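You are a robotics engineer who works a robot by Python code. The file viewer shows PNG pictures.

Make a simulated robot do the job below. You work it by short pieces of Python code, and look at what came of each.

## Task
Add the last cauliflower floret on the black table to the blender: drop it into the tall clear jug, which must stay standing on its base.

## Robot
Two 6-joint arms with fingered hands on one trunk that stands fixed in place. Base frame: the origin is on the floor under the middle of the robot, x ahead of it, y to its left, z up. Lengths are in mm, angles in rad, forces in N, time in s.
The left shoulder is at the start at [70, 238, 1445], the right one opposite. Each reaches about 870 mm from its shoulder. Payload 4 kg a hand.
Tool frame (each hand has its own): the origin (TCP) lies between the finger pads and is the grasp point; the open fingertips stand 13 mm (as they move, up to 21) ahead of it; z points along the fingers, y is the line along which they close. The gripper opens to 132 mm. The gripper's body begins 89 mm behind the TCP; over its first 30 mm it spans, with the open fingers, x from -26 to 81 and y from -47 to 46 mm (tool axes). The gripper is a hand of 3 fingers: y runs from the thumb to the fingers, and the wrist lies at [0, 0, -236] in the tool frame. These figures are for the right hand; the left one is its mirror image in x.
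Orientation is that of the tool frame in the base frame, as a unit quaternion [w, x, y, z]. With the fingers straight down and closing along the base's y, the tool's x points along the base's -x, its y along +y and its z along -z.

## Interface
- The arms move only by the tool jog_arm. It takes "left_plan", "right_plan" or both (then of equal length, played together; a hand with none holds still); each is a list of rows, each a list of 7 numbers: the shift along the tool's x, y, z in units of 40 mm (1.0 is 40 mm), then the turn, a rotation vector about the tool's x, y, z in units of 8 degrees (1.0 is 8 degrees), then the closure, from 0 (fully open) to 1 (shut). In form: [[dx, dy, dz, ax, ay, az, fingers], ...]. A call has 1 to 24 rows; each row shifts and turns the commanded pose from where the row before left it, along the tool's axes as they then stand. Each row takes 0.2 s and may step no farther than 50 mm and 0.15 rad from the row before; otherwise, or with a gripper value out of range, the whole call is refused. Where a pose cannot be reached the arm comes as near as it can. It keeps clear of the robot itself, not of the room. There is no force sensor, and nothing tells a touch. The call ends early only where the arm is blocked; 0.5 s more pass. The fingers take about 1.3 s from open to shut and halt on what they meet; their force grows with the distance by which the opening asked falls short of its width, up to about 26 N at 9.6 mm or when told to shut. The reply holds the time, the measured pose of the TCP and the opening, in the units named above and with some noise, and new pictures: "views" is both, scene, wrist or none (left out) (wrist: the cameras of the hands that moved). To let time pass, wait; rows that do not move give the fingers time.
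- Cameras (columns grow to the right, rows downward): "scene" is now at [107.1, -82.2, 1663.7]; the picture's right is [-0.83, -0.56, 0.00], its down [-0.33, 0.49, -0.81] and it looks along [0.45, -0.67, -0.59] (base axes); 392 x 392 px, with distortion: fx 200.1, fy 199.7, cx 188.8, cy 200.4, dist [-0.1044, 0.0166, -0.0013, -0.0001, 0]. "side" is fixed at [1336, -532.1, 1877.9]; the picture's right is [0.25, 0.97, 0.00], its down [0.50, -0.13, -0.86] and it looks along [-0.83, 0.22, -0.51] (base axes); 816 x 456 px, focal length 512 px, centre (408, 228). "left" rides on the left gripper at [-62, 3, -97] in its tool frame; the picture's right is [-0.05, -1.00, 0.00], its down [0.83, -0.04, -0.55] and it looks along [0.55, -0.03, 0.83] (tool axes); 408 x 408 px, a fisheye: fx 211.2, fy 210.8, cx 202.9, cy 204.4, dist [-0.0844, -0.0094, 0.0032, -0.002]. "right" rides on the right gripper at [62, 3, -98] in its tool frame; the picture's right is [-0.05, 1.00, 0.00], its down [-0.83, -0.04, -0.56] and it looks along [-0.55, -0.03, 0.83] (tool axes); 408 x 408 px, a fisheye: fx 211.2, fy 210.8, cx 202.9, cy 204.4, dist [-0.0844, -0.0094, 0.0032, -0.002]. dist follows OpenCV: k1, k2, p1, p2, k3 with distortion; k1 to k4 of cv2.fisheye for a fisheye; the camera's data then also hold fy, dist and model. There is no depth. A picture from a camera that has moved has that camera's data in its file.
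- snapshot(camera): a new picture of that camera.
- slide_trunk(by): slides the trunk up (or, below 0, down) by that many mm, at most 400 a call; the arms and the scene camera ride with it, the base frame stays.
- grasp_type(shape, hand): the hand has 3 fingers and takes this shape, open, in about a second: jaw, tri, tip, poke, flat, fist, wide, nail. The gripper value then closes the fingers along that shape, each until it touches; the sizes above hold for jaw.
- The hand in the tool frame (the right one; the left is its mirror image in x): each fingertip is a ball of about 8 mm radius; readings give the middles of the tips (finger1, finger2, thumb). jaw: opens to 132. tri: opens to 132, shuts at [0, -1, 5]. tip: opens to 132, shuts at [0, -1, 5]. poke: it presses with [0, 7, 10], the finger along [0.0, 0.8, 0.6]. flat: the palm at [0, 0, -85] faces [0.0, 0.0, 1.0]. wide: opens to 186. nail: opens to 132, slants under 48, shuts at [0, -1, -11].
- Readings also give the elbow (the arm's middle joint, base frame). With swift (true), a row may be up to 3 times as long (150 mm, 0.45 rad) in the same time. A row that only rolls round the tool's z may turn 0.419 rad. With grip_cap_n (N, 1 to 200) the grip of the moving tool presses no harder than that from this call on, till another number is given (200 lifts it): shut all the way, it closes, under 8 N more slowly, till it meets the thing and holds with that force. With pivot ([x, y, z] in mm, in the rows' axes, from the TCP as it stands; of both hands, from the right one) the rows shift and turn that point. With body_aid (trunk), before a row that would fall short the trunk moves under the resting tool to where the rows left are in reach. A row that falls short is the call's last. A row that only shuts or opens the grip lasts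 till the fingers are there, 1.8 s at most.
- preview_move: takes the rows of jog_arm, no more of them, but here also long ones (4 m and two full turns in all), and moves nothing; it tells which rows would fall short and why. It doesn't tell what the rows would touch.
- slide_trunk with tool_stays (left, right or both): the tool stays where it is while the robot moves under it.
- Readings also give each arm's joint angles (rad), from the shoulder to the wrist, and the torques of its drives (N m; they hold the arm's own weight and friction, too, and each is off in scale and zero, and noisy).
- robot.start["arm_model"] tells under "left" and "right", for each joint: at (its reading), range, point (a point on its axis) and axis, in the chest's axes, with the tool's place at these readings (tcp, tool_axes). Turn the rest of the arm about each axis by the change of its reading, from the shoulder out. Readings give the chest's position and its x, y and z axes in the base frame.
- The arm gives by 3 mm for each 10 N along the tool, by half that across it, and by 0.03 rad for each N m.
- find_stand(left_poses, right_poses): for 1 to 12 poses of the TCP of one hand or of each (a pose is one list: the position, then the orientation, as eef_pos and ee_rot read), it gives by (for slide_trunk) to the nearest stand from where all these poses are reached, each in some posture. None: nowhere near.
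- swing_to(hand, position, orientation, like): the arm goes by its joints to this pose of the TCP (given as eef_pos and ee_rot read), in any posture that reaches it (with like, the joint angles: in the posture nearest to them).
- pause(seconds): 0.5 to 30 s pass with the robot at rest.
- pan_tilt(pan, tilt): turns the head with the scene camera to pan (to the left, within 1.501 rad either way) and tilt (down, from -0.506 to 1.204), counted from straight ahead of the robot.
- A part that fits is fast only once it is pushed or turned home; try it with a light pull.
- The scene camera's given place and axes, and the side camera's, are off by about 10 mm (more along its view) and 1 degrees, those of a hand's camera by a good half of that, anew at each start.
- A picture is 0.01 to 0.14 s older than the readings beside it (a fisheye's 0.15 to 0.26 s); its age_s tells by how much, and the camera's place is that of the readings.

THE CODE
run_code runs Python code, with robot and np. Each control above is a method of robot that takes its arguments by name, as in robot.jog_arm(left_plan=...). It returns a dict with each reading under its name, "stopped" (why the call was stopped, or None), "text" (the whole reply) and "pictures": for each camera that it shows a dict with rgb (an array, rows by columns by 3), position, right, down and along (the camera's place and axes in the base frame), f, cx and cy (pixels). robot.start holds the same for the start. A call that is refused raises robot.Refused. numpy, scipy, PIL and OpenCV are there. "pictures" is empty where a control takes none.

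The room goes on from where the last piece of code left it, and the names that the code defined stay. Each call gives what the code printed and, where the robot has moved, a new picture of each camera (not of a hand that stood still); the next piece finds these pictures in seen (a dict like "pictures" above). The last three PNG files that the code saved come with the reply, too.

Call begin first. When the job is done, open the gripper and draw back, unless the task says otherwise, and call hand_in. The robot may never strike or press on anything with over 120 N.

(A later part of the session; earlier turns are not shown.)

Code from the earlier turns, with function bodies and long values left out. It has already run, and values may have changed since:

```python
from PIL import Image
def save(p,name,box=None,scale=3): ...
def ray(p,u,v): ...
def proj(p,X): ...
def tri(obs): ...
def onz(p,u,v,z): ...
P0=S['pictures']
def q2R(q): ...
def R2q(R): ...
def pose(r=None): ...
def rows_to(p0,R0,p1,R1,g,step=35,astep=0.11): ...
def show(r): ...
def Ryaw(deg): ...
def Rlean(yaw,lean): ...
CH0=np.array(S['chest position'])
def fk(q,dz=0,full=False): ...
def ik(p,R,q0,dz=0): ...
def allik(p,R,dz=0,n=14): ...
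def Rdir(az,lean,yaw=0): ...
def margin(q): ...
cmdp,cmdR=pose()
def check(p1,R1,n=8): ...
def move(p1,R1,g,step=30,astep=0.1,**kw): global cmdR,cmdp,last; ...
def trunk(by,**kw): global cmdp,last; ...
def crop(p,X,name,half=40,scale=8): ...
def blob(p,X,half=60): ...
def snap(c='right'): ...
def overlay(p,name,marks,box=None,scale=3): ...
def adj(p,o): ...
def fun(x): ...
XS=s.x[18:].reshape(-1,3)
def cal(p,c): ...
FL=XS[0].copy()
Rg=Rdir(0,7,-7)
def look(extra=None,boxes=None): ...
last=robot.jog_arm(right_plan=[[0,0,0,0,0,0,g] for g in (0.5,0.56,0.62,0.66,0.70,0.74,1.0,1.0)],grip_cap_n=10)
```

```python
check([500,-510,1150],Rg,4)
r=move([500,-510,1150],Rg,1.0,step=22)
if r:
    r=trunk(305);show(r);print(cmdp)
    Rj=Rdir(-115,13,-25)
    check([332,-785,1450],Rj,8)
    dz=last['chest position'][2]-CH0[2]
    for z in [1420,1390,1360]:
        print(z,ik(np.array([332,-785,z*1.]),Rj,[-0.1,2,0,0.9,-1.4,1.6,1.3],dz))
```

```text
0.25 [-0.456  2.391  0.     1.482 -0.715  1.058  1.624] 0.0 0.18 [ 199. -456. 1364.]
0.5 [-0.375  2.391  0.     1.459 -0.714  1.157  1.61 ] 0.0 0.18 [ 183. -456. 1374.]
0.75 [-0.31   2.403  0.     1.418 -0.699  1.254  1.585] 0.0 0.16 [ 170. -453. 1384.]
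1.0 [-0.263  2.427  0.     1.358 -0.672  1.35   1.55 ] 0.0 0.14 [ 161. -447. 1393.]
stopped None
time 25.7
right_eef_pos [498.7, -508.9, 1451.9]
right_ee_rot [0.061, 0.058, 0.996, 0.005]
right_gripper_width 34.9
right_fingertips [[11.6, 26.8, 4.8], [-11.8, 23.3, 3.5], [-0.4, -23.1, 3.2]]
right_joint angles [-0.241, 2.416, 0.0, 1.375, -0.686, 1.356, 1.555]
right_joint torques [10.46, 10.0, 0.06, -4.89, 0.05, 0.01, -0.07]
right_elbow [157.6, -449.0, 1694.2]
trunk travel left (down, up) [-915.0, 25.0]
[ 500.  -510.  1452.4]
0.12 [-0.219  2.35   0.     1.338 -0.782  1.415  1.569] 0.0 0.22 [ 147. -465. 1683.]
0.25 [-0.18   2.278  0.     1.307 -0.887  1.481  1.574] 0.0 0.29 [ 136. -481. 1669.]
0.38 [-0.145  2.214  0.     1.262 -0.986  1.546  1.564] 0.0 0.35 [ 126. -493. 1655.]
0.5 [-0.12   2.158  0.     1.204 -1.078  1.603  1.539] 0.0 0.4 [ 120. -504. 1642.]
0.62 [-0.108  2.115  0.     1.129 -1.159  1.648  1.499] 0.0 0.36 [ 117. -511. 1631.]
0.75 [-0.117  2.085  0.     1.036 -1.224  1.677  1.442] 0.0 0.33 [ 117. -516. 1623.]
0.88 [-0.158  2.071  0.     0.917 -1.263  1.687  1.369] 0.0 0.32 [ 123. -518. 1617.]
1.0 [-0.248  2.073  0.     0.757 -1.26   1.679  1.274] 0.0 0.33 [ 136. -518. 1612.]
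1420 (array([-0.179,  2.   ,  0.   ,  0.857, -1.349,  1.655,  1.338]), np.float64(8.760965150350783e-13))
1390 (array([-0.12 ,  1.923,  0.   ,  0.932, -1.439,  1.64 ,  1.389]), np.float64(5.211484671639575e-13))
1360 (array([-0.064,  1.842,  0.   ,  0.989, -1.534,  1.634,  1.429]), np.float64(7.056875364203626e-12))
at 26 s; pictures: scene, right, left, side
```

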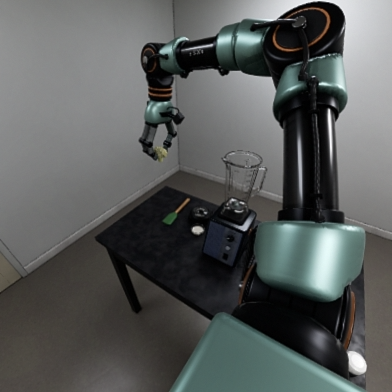

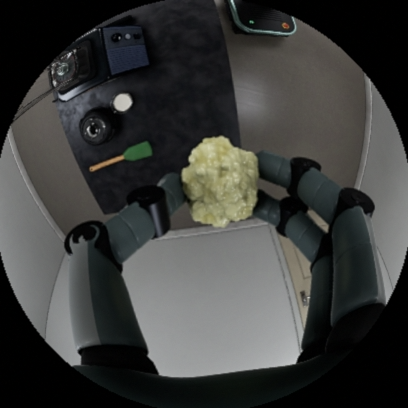

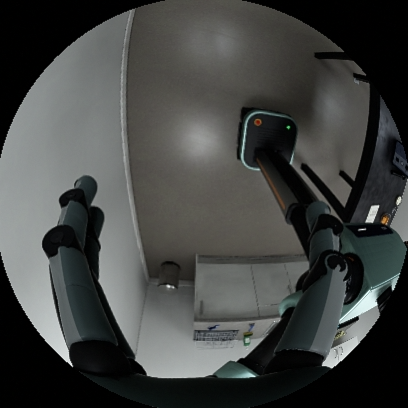

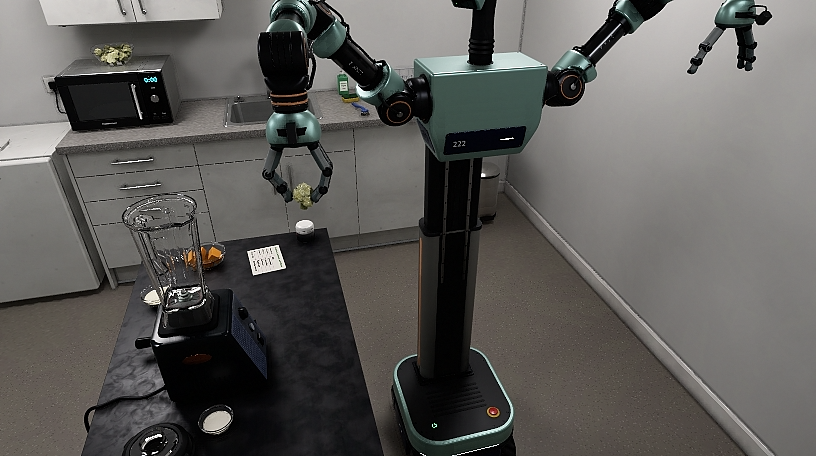

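```python
Rj=Rdir(-105,11,-25)
r=move([332,-785,1450],Rj,1.0,step=20,astep=0.05)
show(last)
JUG=XS[3].copy()
ring=[(JUG+[70*np.cos(a),70*np.sin(a),0],0,'yellow') for a in np.linspace(0,2*np.pi,24,endpoint=False)]+[(JUG,0,'blue')]
def look2():
    pp,RR=pose();tips=[pp+RR.apply(t) for t in last['right_fingertips']]
    out={}
    for c,n,half,sc in [('right','a.png',200,2),('side','b.png',100,5),('scene','c.png',60,8)]:
        p=snap(c);out[c]=p;q=cal(p,c);q['rgb']=(255*(p['rgb']/255)**0.8).astype(np.uint8)
        u,v=(204,204) if c=='right' else proj(q,JUG-[0,0,40])[0].astype(int)
        overlay(q,n,[(t,8,'red') for t in tips]+[(pp,0,'red')]+ring,(u-half,v-half,u+half,v+half),sc)
    return out
L=look2()
```

```text
stopped None
time 30.0
right_eef_pos [331.8, -786.2, 1449.9]
right_ee_rot [-0.004, 0.216, 0.972, -0.094]
right_gripper_width 33.9
right_fingertips [[12.3, 25.5, 5.0], [-11.8, 23.3, 3.5], [-0.4, -23.1, 3.2]]
right_joint angles [-0.154, 2.035, 0.0, 0.794, -1.297, 1.688, 1.286]
right_joint torques [5.91, 16.95, 0.01, -2.31, -0.21, -0.04, -0.07]
right_elbow [120.5, -524.8, 1607.8]
trunk travel left (down, up) [-915.0, 25.0]
at 30 s; pictures: scene, right, side, a.png, b.png, c.png
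```

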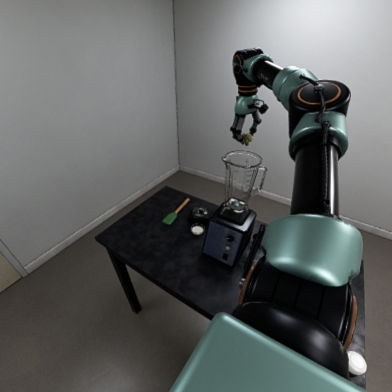

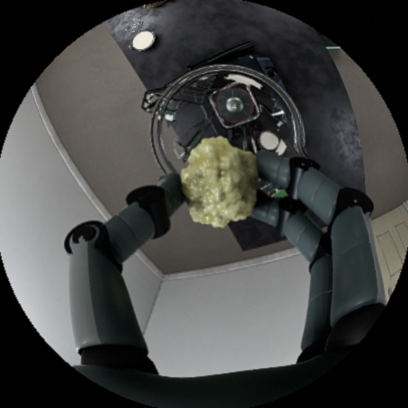

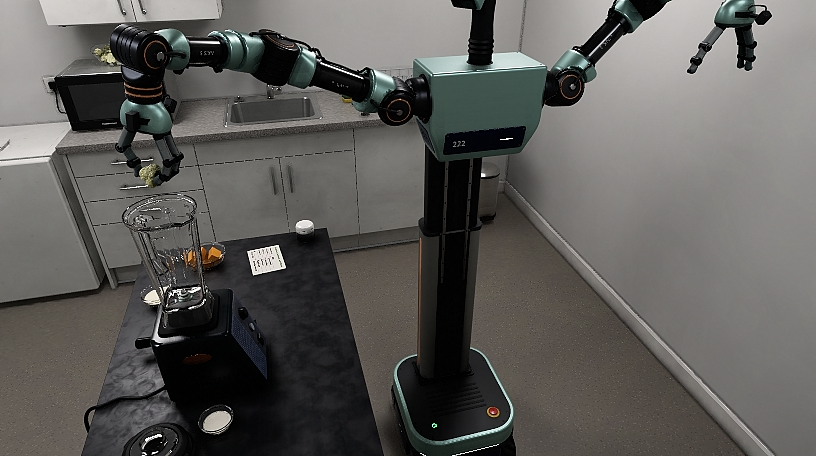

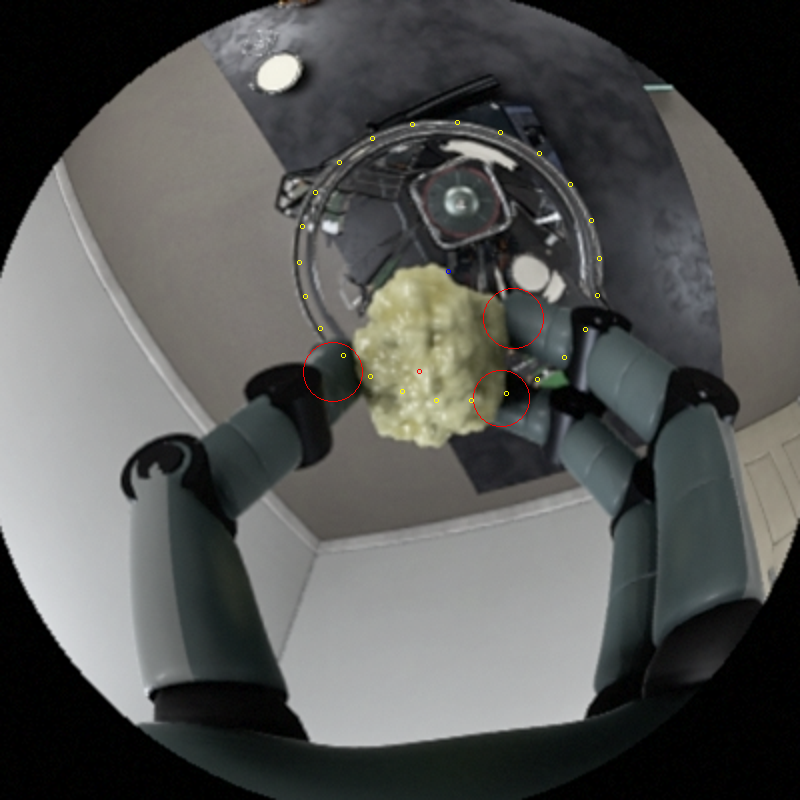

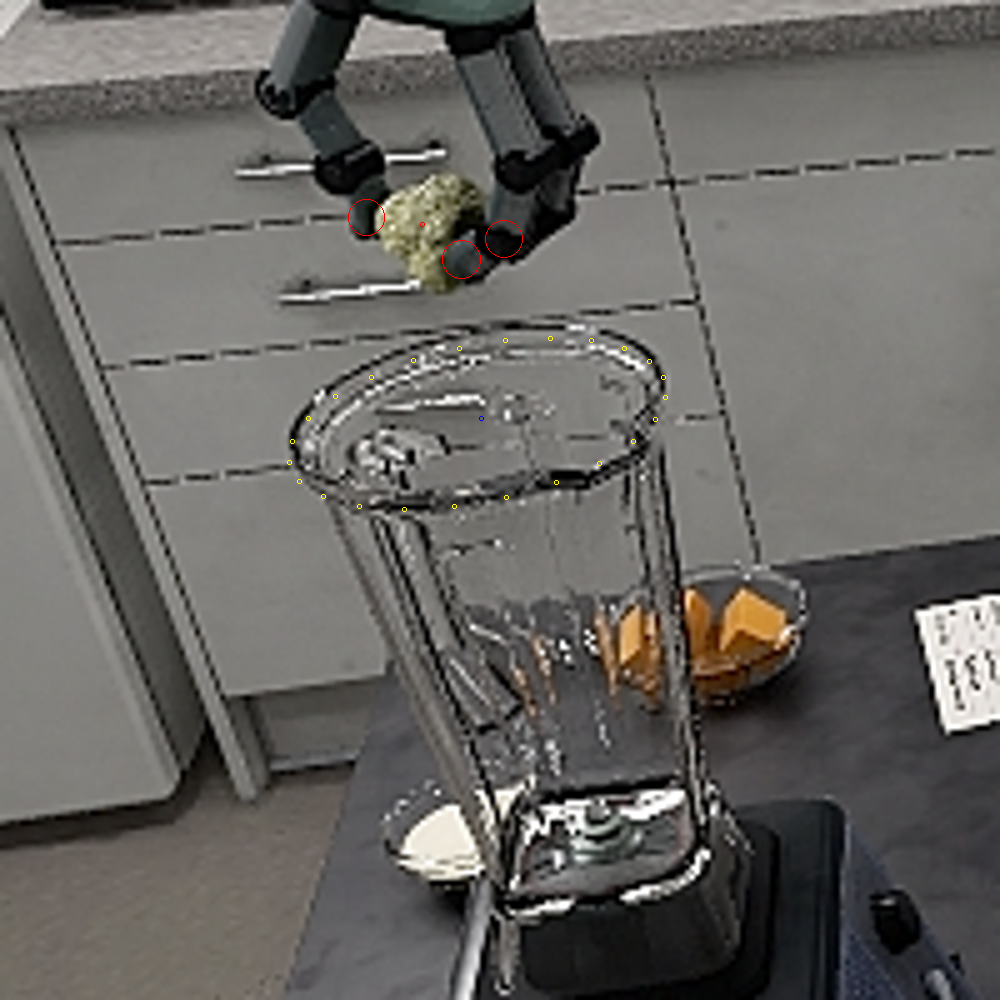

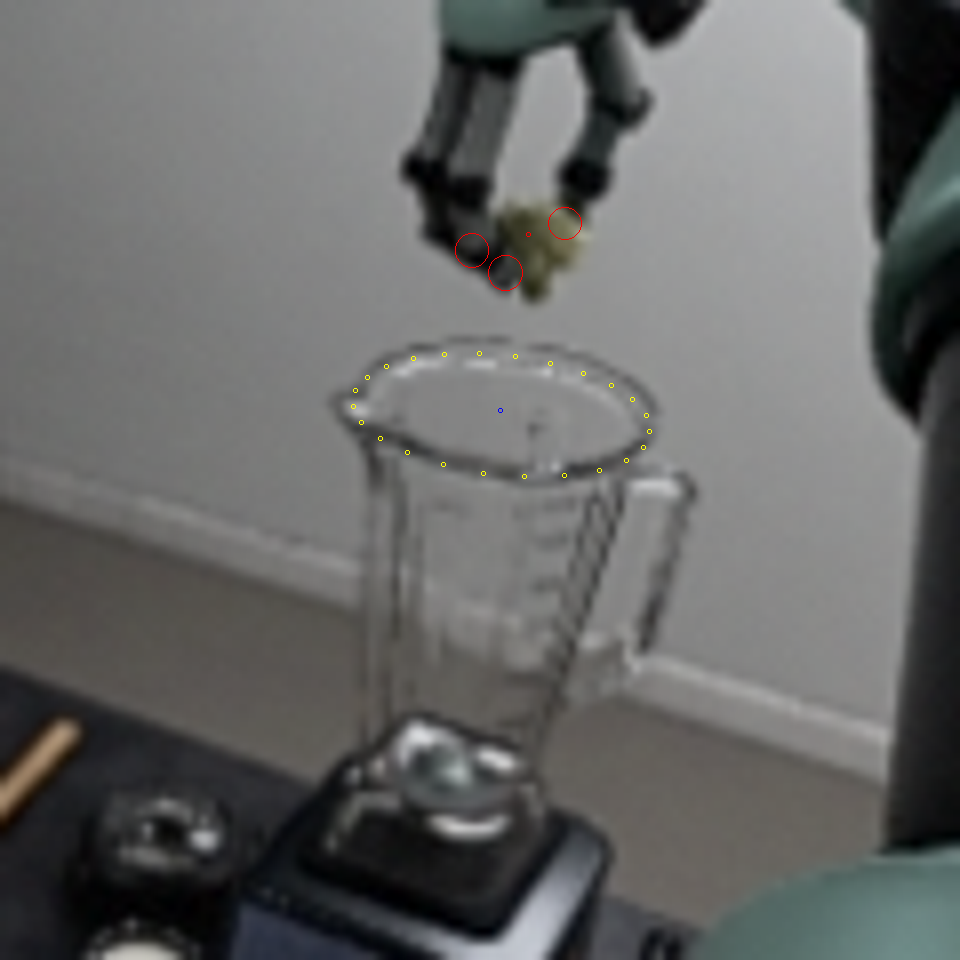

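```python
r=move([332,-785,1372],Rj,1.0,step=12)
show(last)
L=look2()
```

```text
stopped None
time 32.4
right_eef_pos [330.8, -783.9, 1373.9]
right_ee_rot [-0.004, 0.216, 0.972, -0.095]
right_gripper_width 33.9
right_fingertips [[12.3, 25.5, 5.0], [-11.5, 22.0, 3.7], [-0.4, -23.1, 3.2]]
right_joint angles [0.077, 1.798, 0.0, 1.002, -1.604, 1.696, 1.417]
right_joint torques [5.77, 16.72, 0.03, -0.27, -0.25, 0.04, -0.06]
right_elbow [94.0, -548.1, 1543.3]
trunk travel left (down, up) [-915.0, 25.0]
at 32 s; pictures: scene, right, side, a.png, b.png, c.png
```

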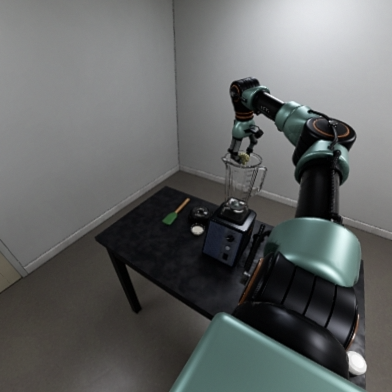

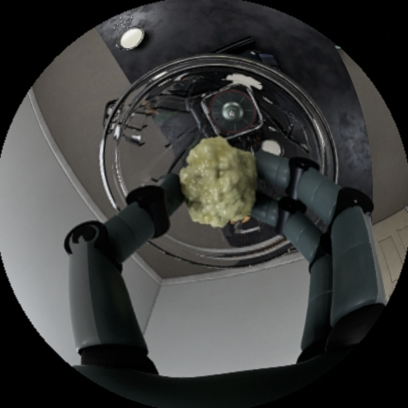

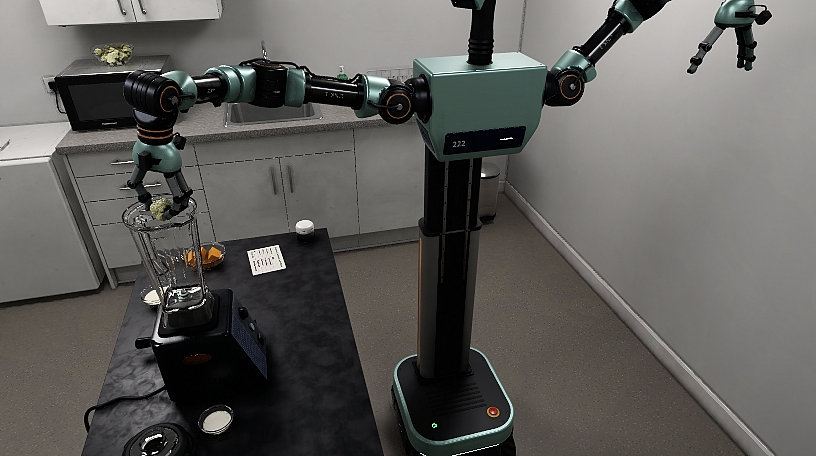

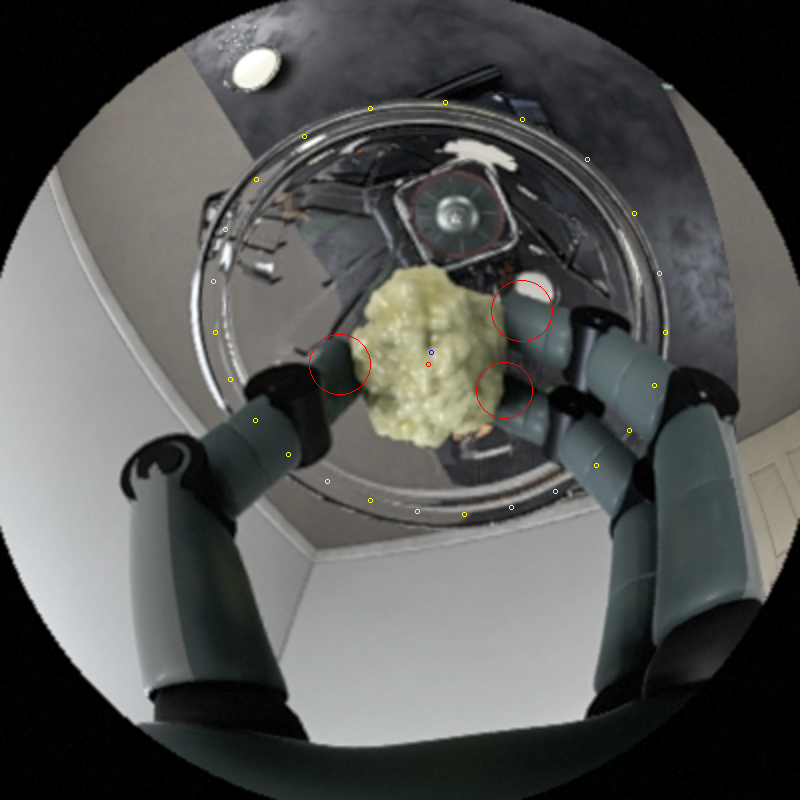

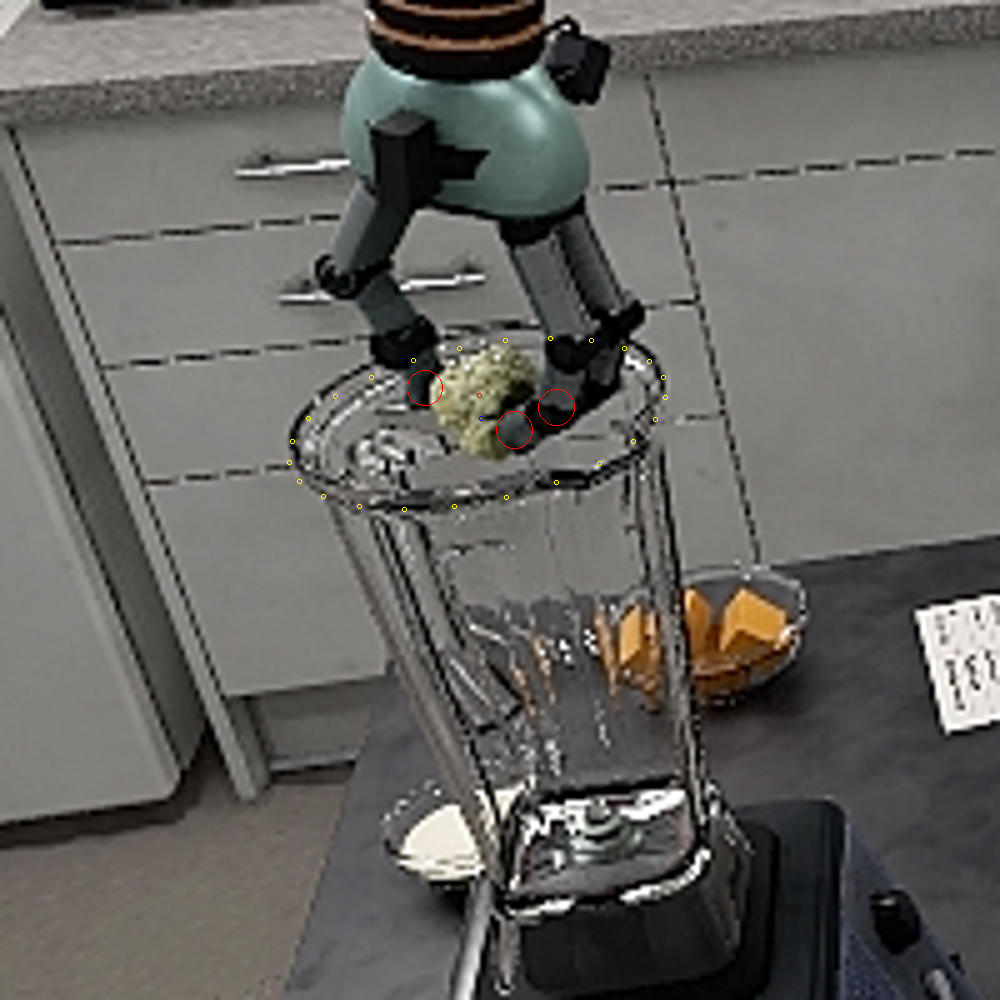

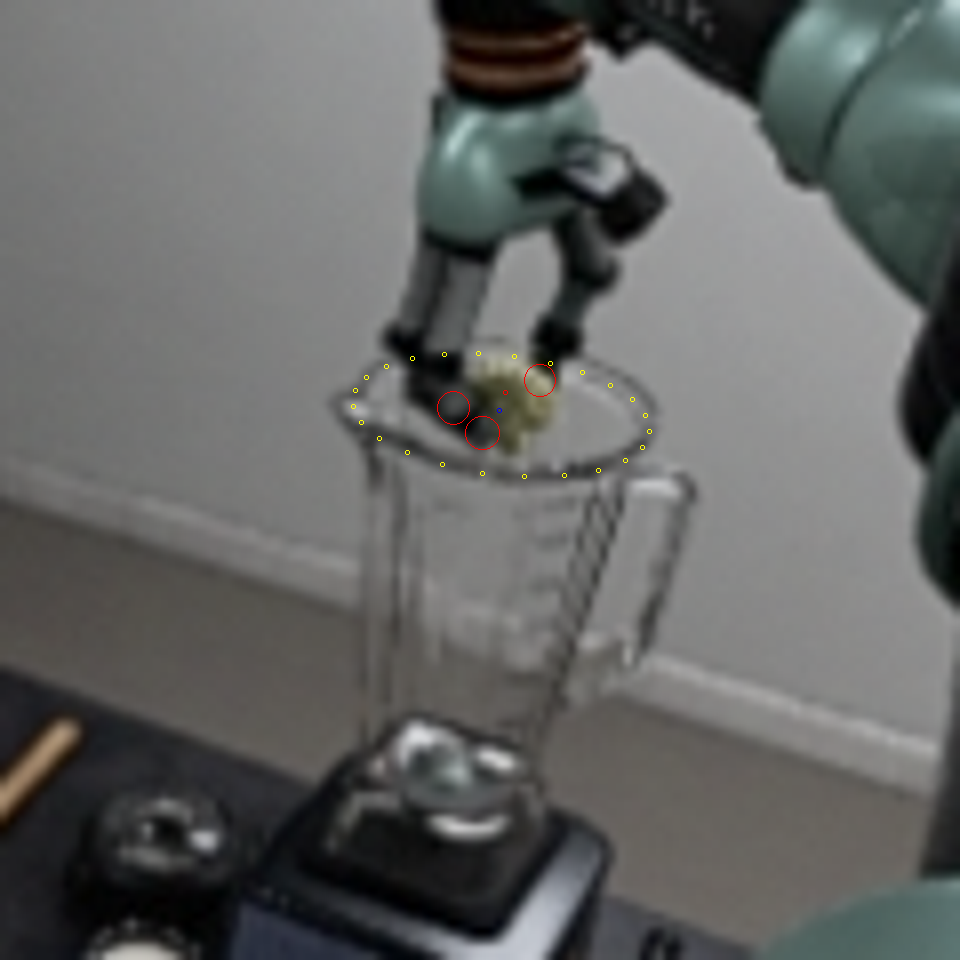

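```python
r=move([331,-790,1374],Rj,1.0,step=5)
last=robot.jog_arm(right_plan=[[0,0,0,0,0,0,g] for g in (0.7,0.62,0.53,0.53,0.53)])
last=robot.pause(seconds=1.0)
show(last)
ring=[]
L=look2()
```

```text
stopped None
time 36.0
right_eef_pos [330.7, -788.9, 1375.9]
right_ee_rot [-0.004, 0.216, 0.972, -0.095]
right_gripper_width 62.0
right_fingertips [[12.3, 38.3, 4.7], [-12.3, 38.6, 4.7], [-0.2, -39.2, 3.4]]
right_joint angles [0.037, 1.82, 0.0, 0.974, -1.566, 1.676, 1.396]
right_joint torques [5.55, 17.01, 0.12, -0.84, -0.17, -0.04, -0.05]
right_elbow [97.0, -548.6, 1551.1]
trunk travel left (down, up) [-915.0, 25.0]
at 36 s; pictures: scene, right, side, a.png, b.png, c.png
```

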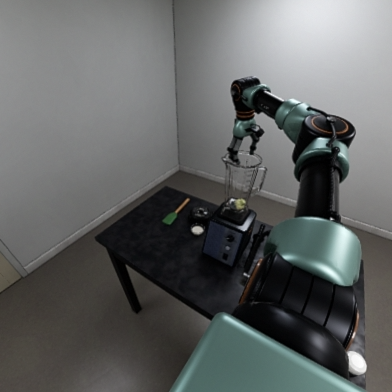

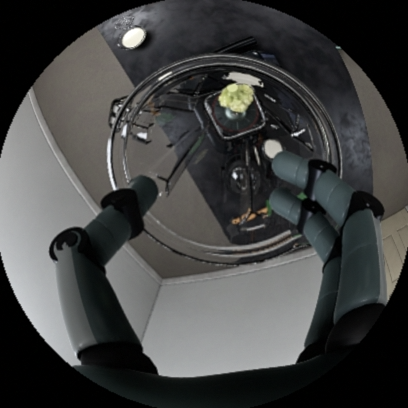

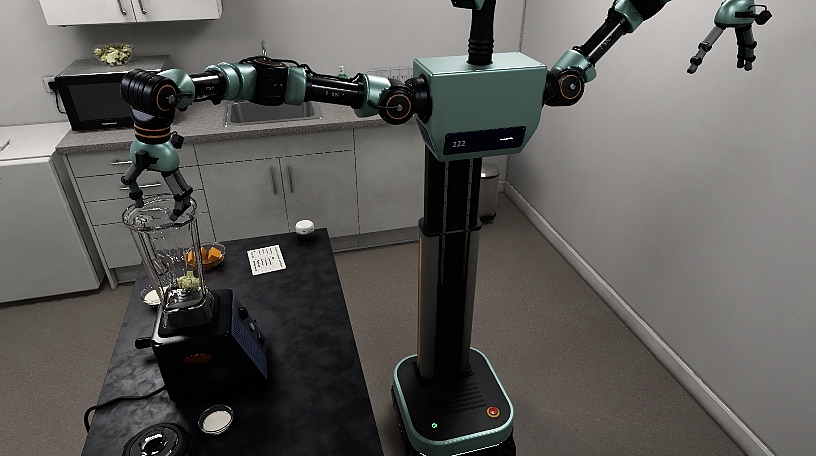

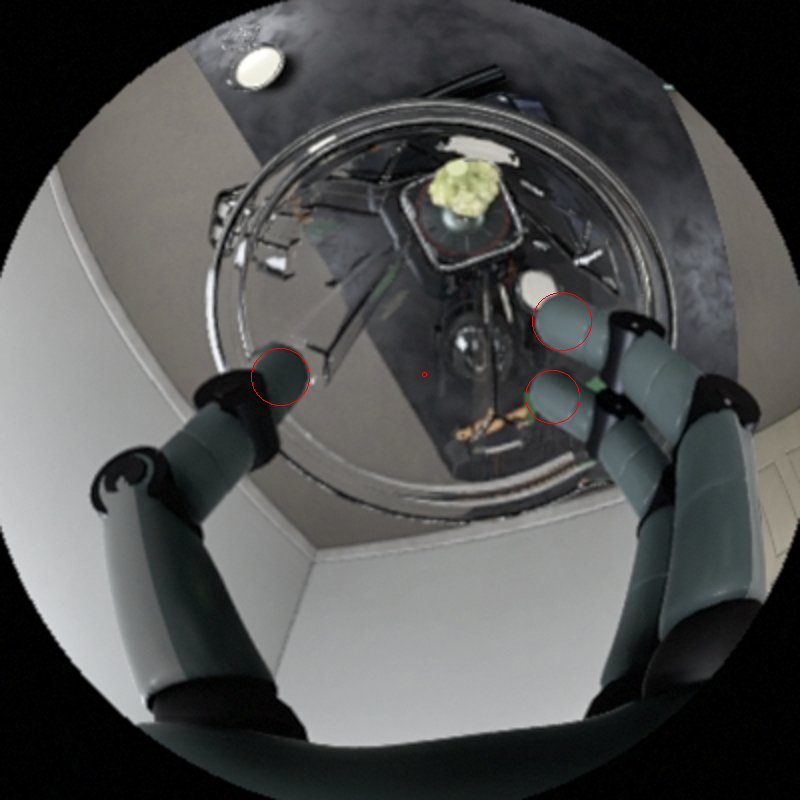

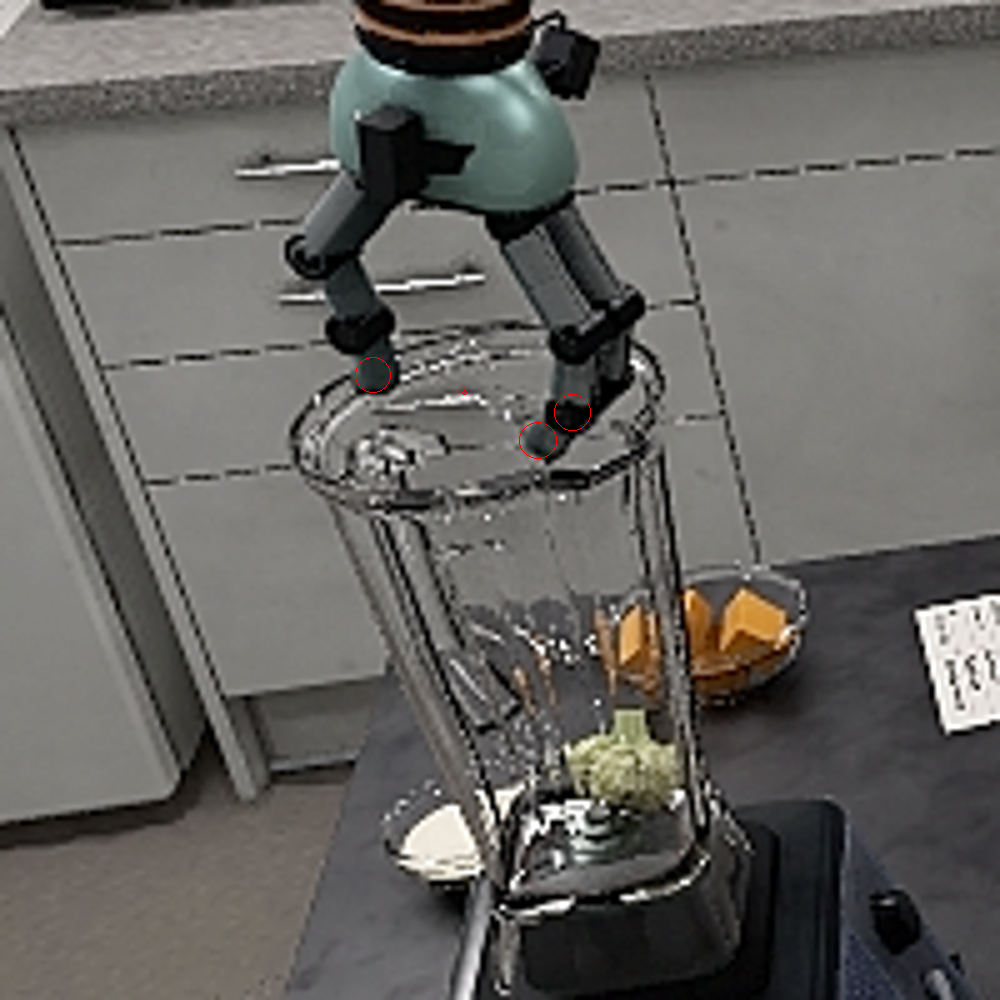

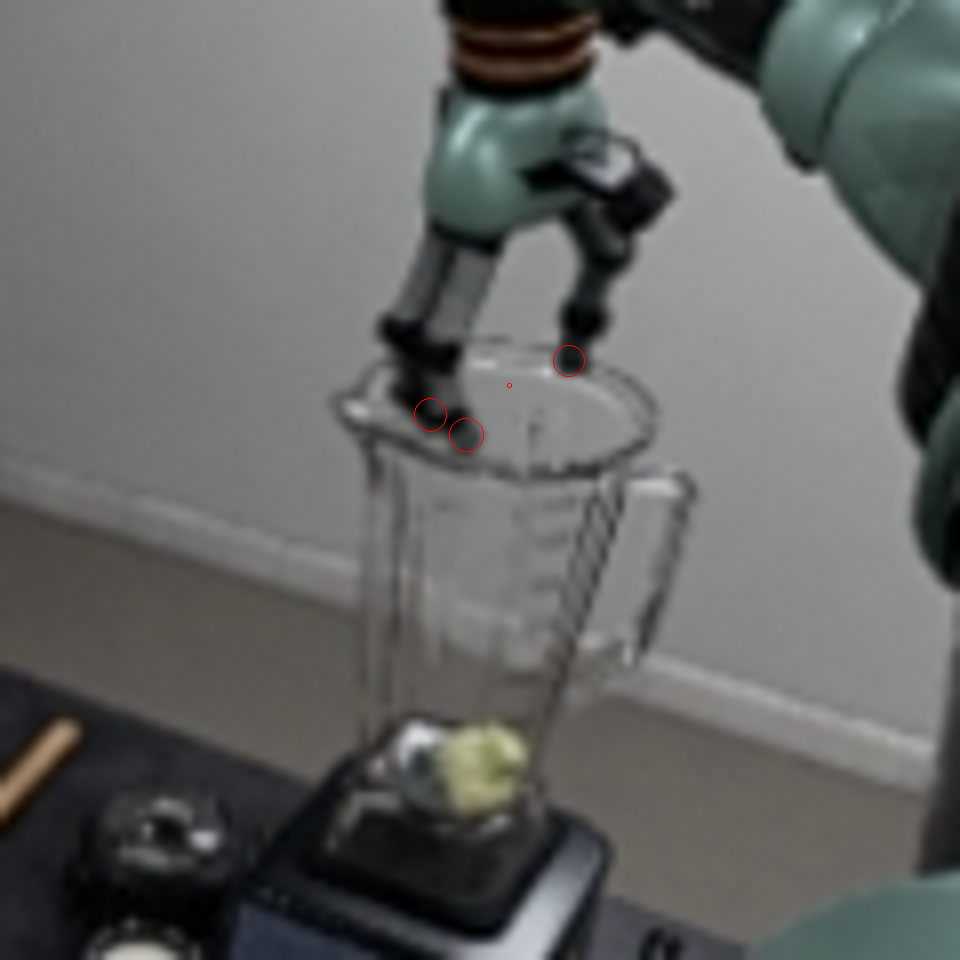

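```python
r=move([332,-785,1460],Rj,0.53,step=15)
if r: r=move([420,-500,1520],Ryaw(0),0.53,step=25,astep=0.06)
if r:
    last=robot.jog_arm(right_plan=[[0,0,0,0,0,0,0]]*2)
    last=robot.pause(seconds=2)
show(last)
E=snap('side')
box=(70,170,400,456)
a=Image.fromarray(P0['side']['rgb']).crop(box);b=Image.fromarray(E['rgb']).crop(box)
im=Image.new('RGB',(a.width*2,a.height));im.paste(a,(0,0));im.paste(b,(a.width,0));im.resize((im.width*2,im.height*2),Image.BICUBIC).save('a.png')
```

```text
stopped None
time 45.2
right_eef_pos [417.2, -498.5, 1522.3]
right_ee_rot [0.0, 0.0, 1.0, 0.003]
right_gripper_width 131.4
right_fingertips [[12.6, 73.4, 5.0], [-12.1, 72.5, 4.8], [0.1, -74.7, 5.1]]
right_joint angles [-0.03, 2.421, 0.0, 1.415, -0.719, 1.656, 1.468]
right_joint torques [7.34, 9.87, 0.09, -4.3, -0.02, 0.04, -0.06]
right_elbow [105.0, -447.9, 1712.1]
trunk travel left (down, up) [-915.0, 25.0]
at 45 s; pictures: scene, right, side, a.png
```

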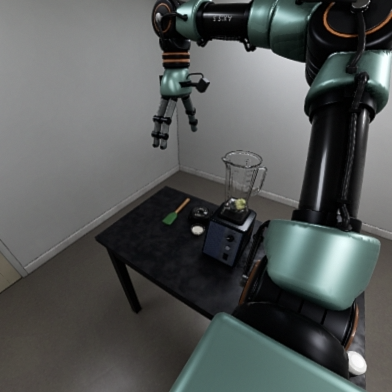

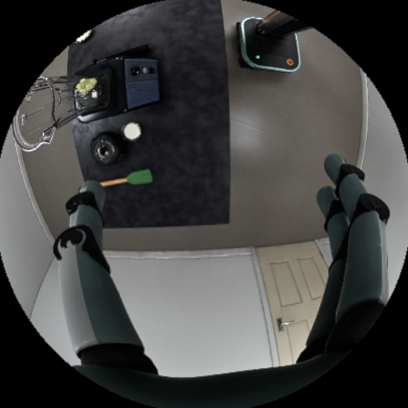

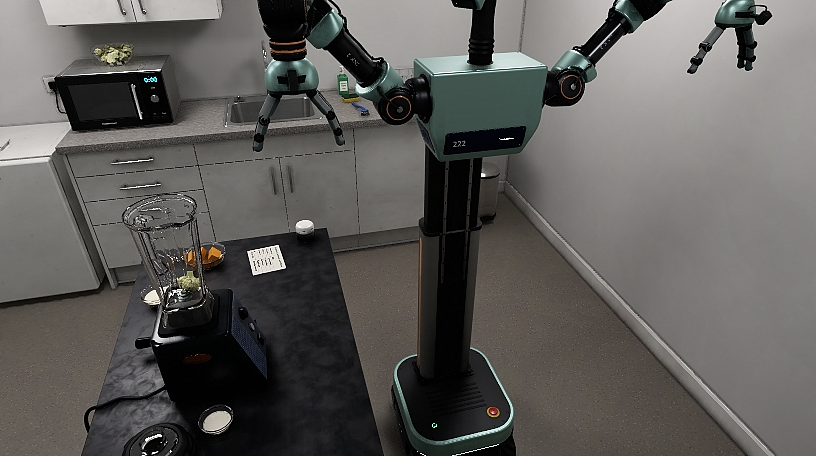

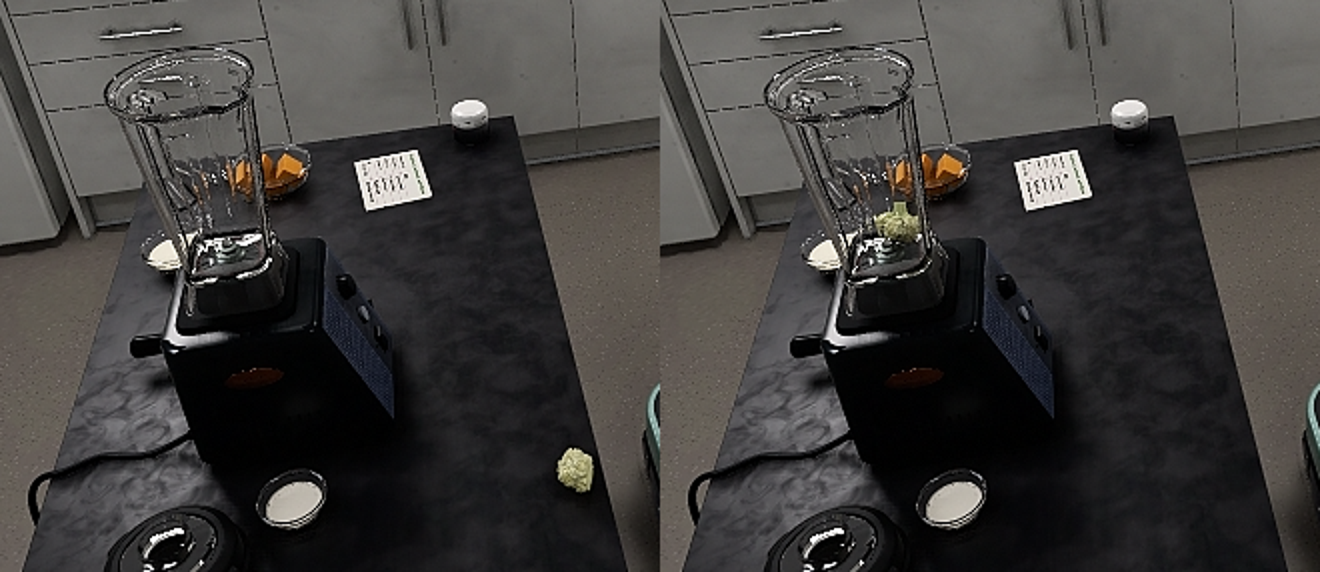

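Request:
hand_in()

```text
Handed in.
```

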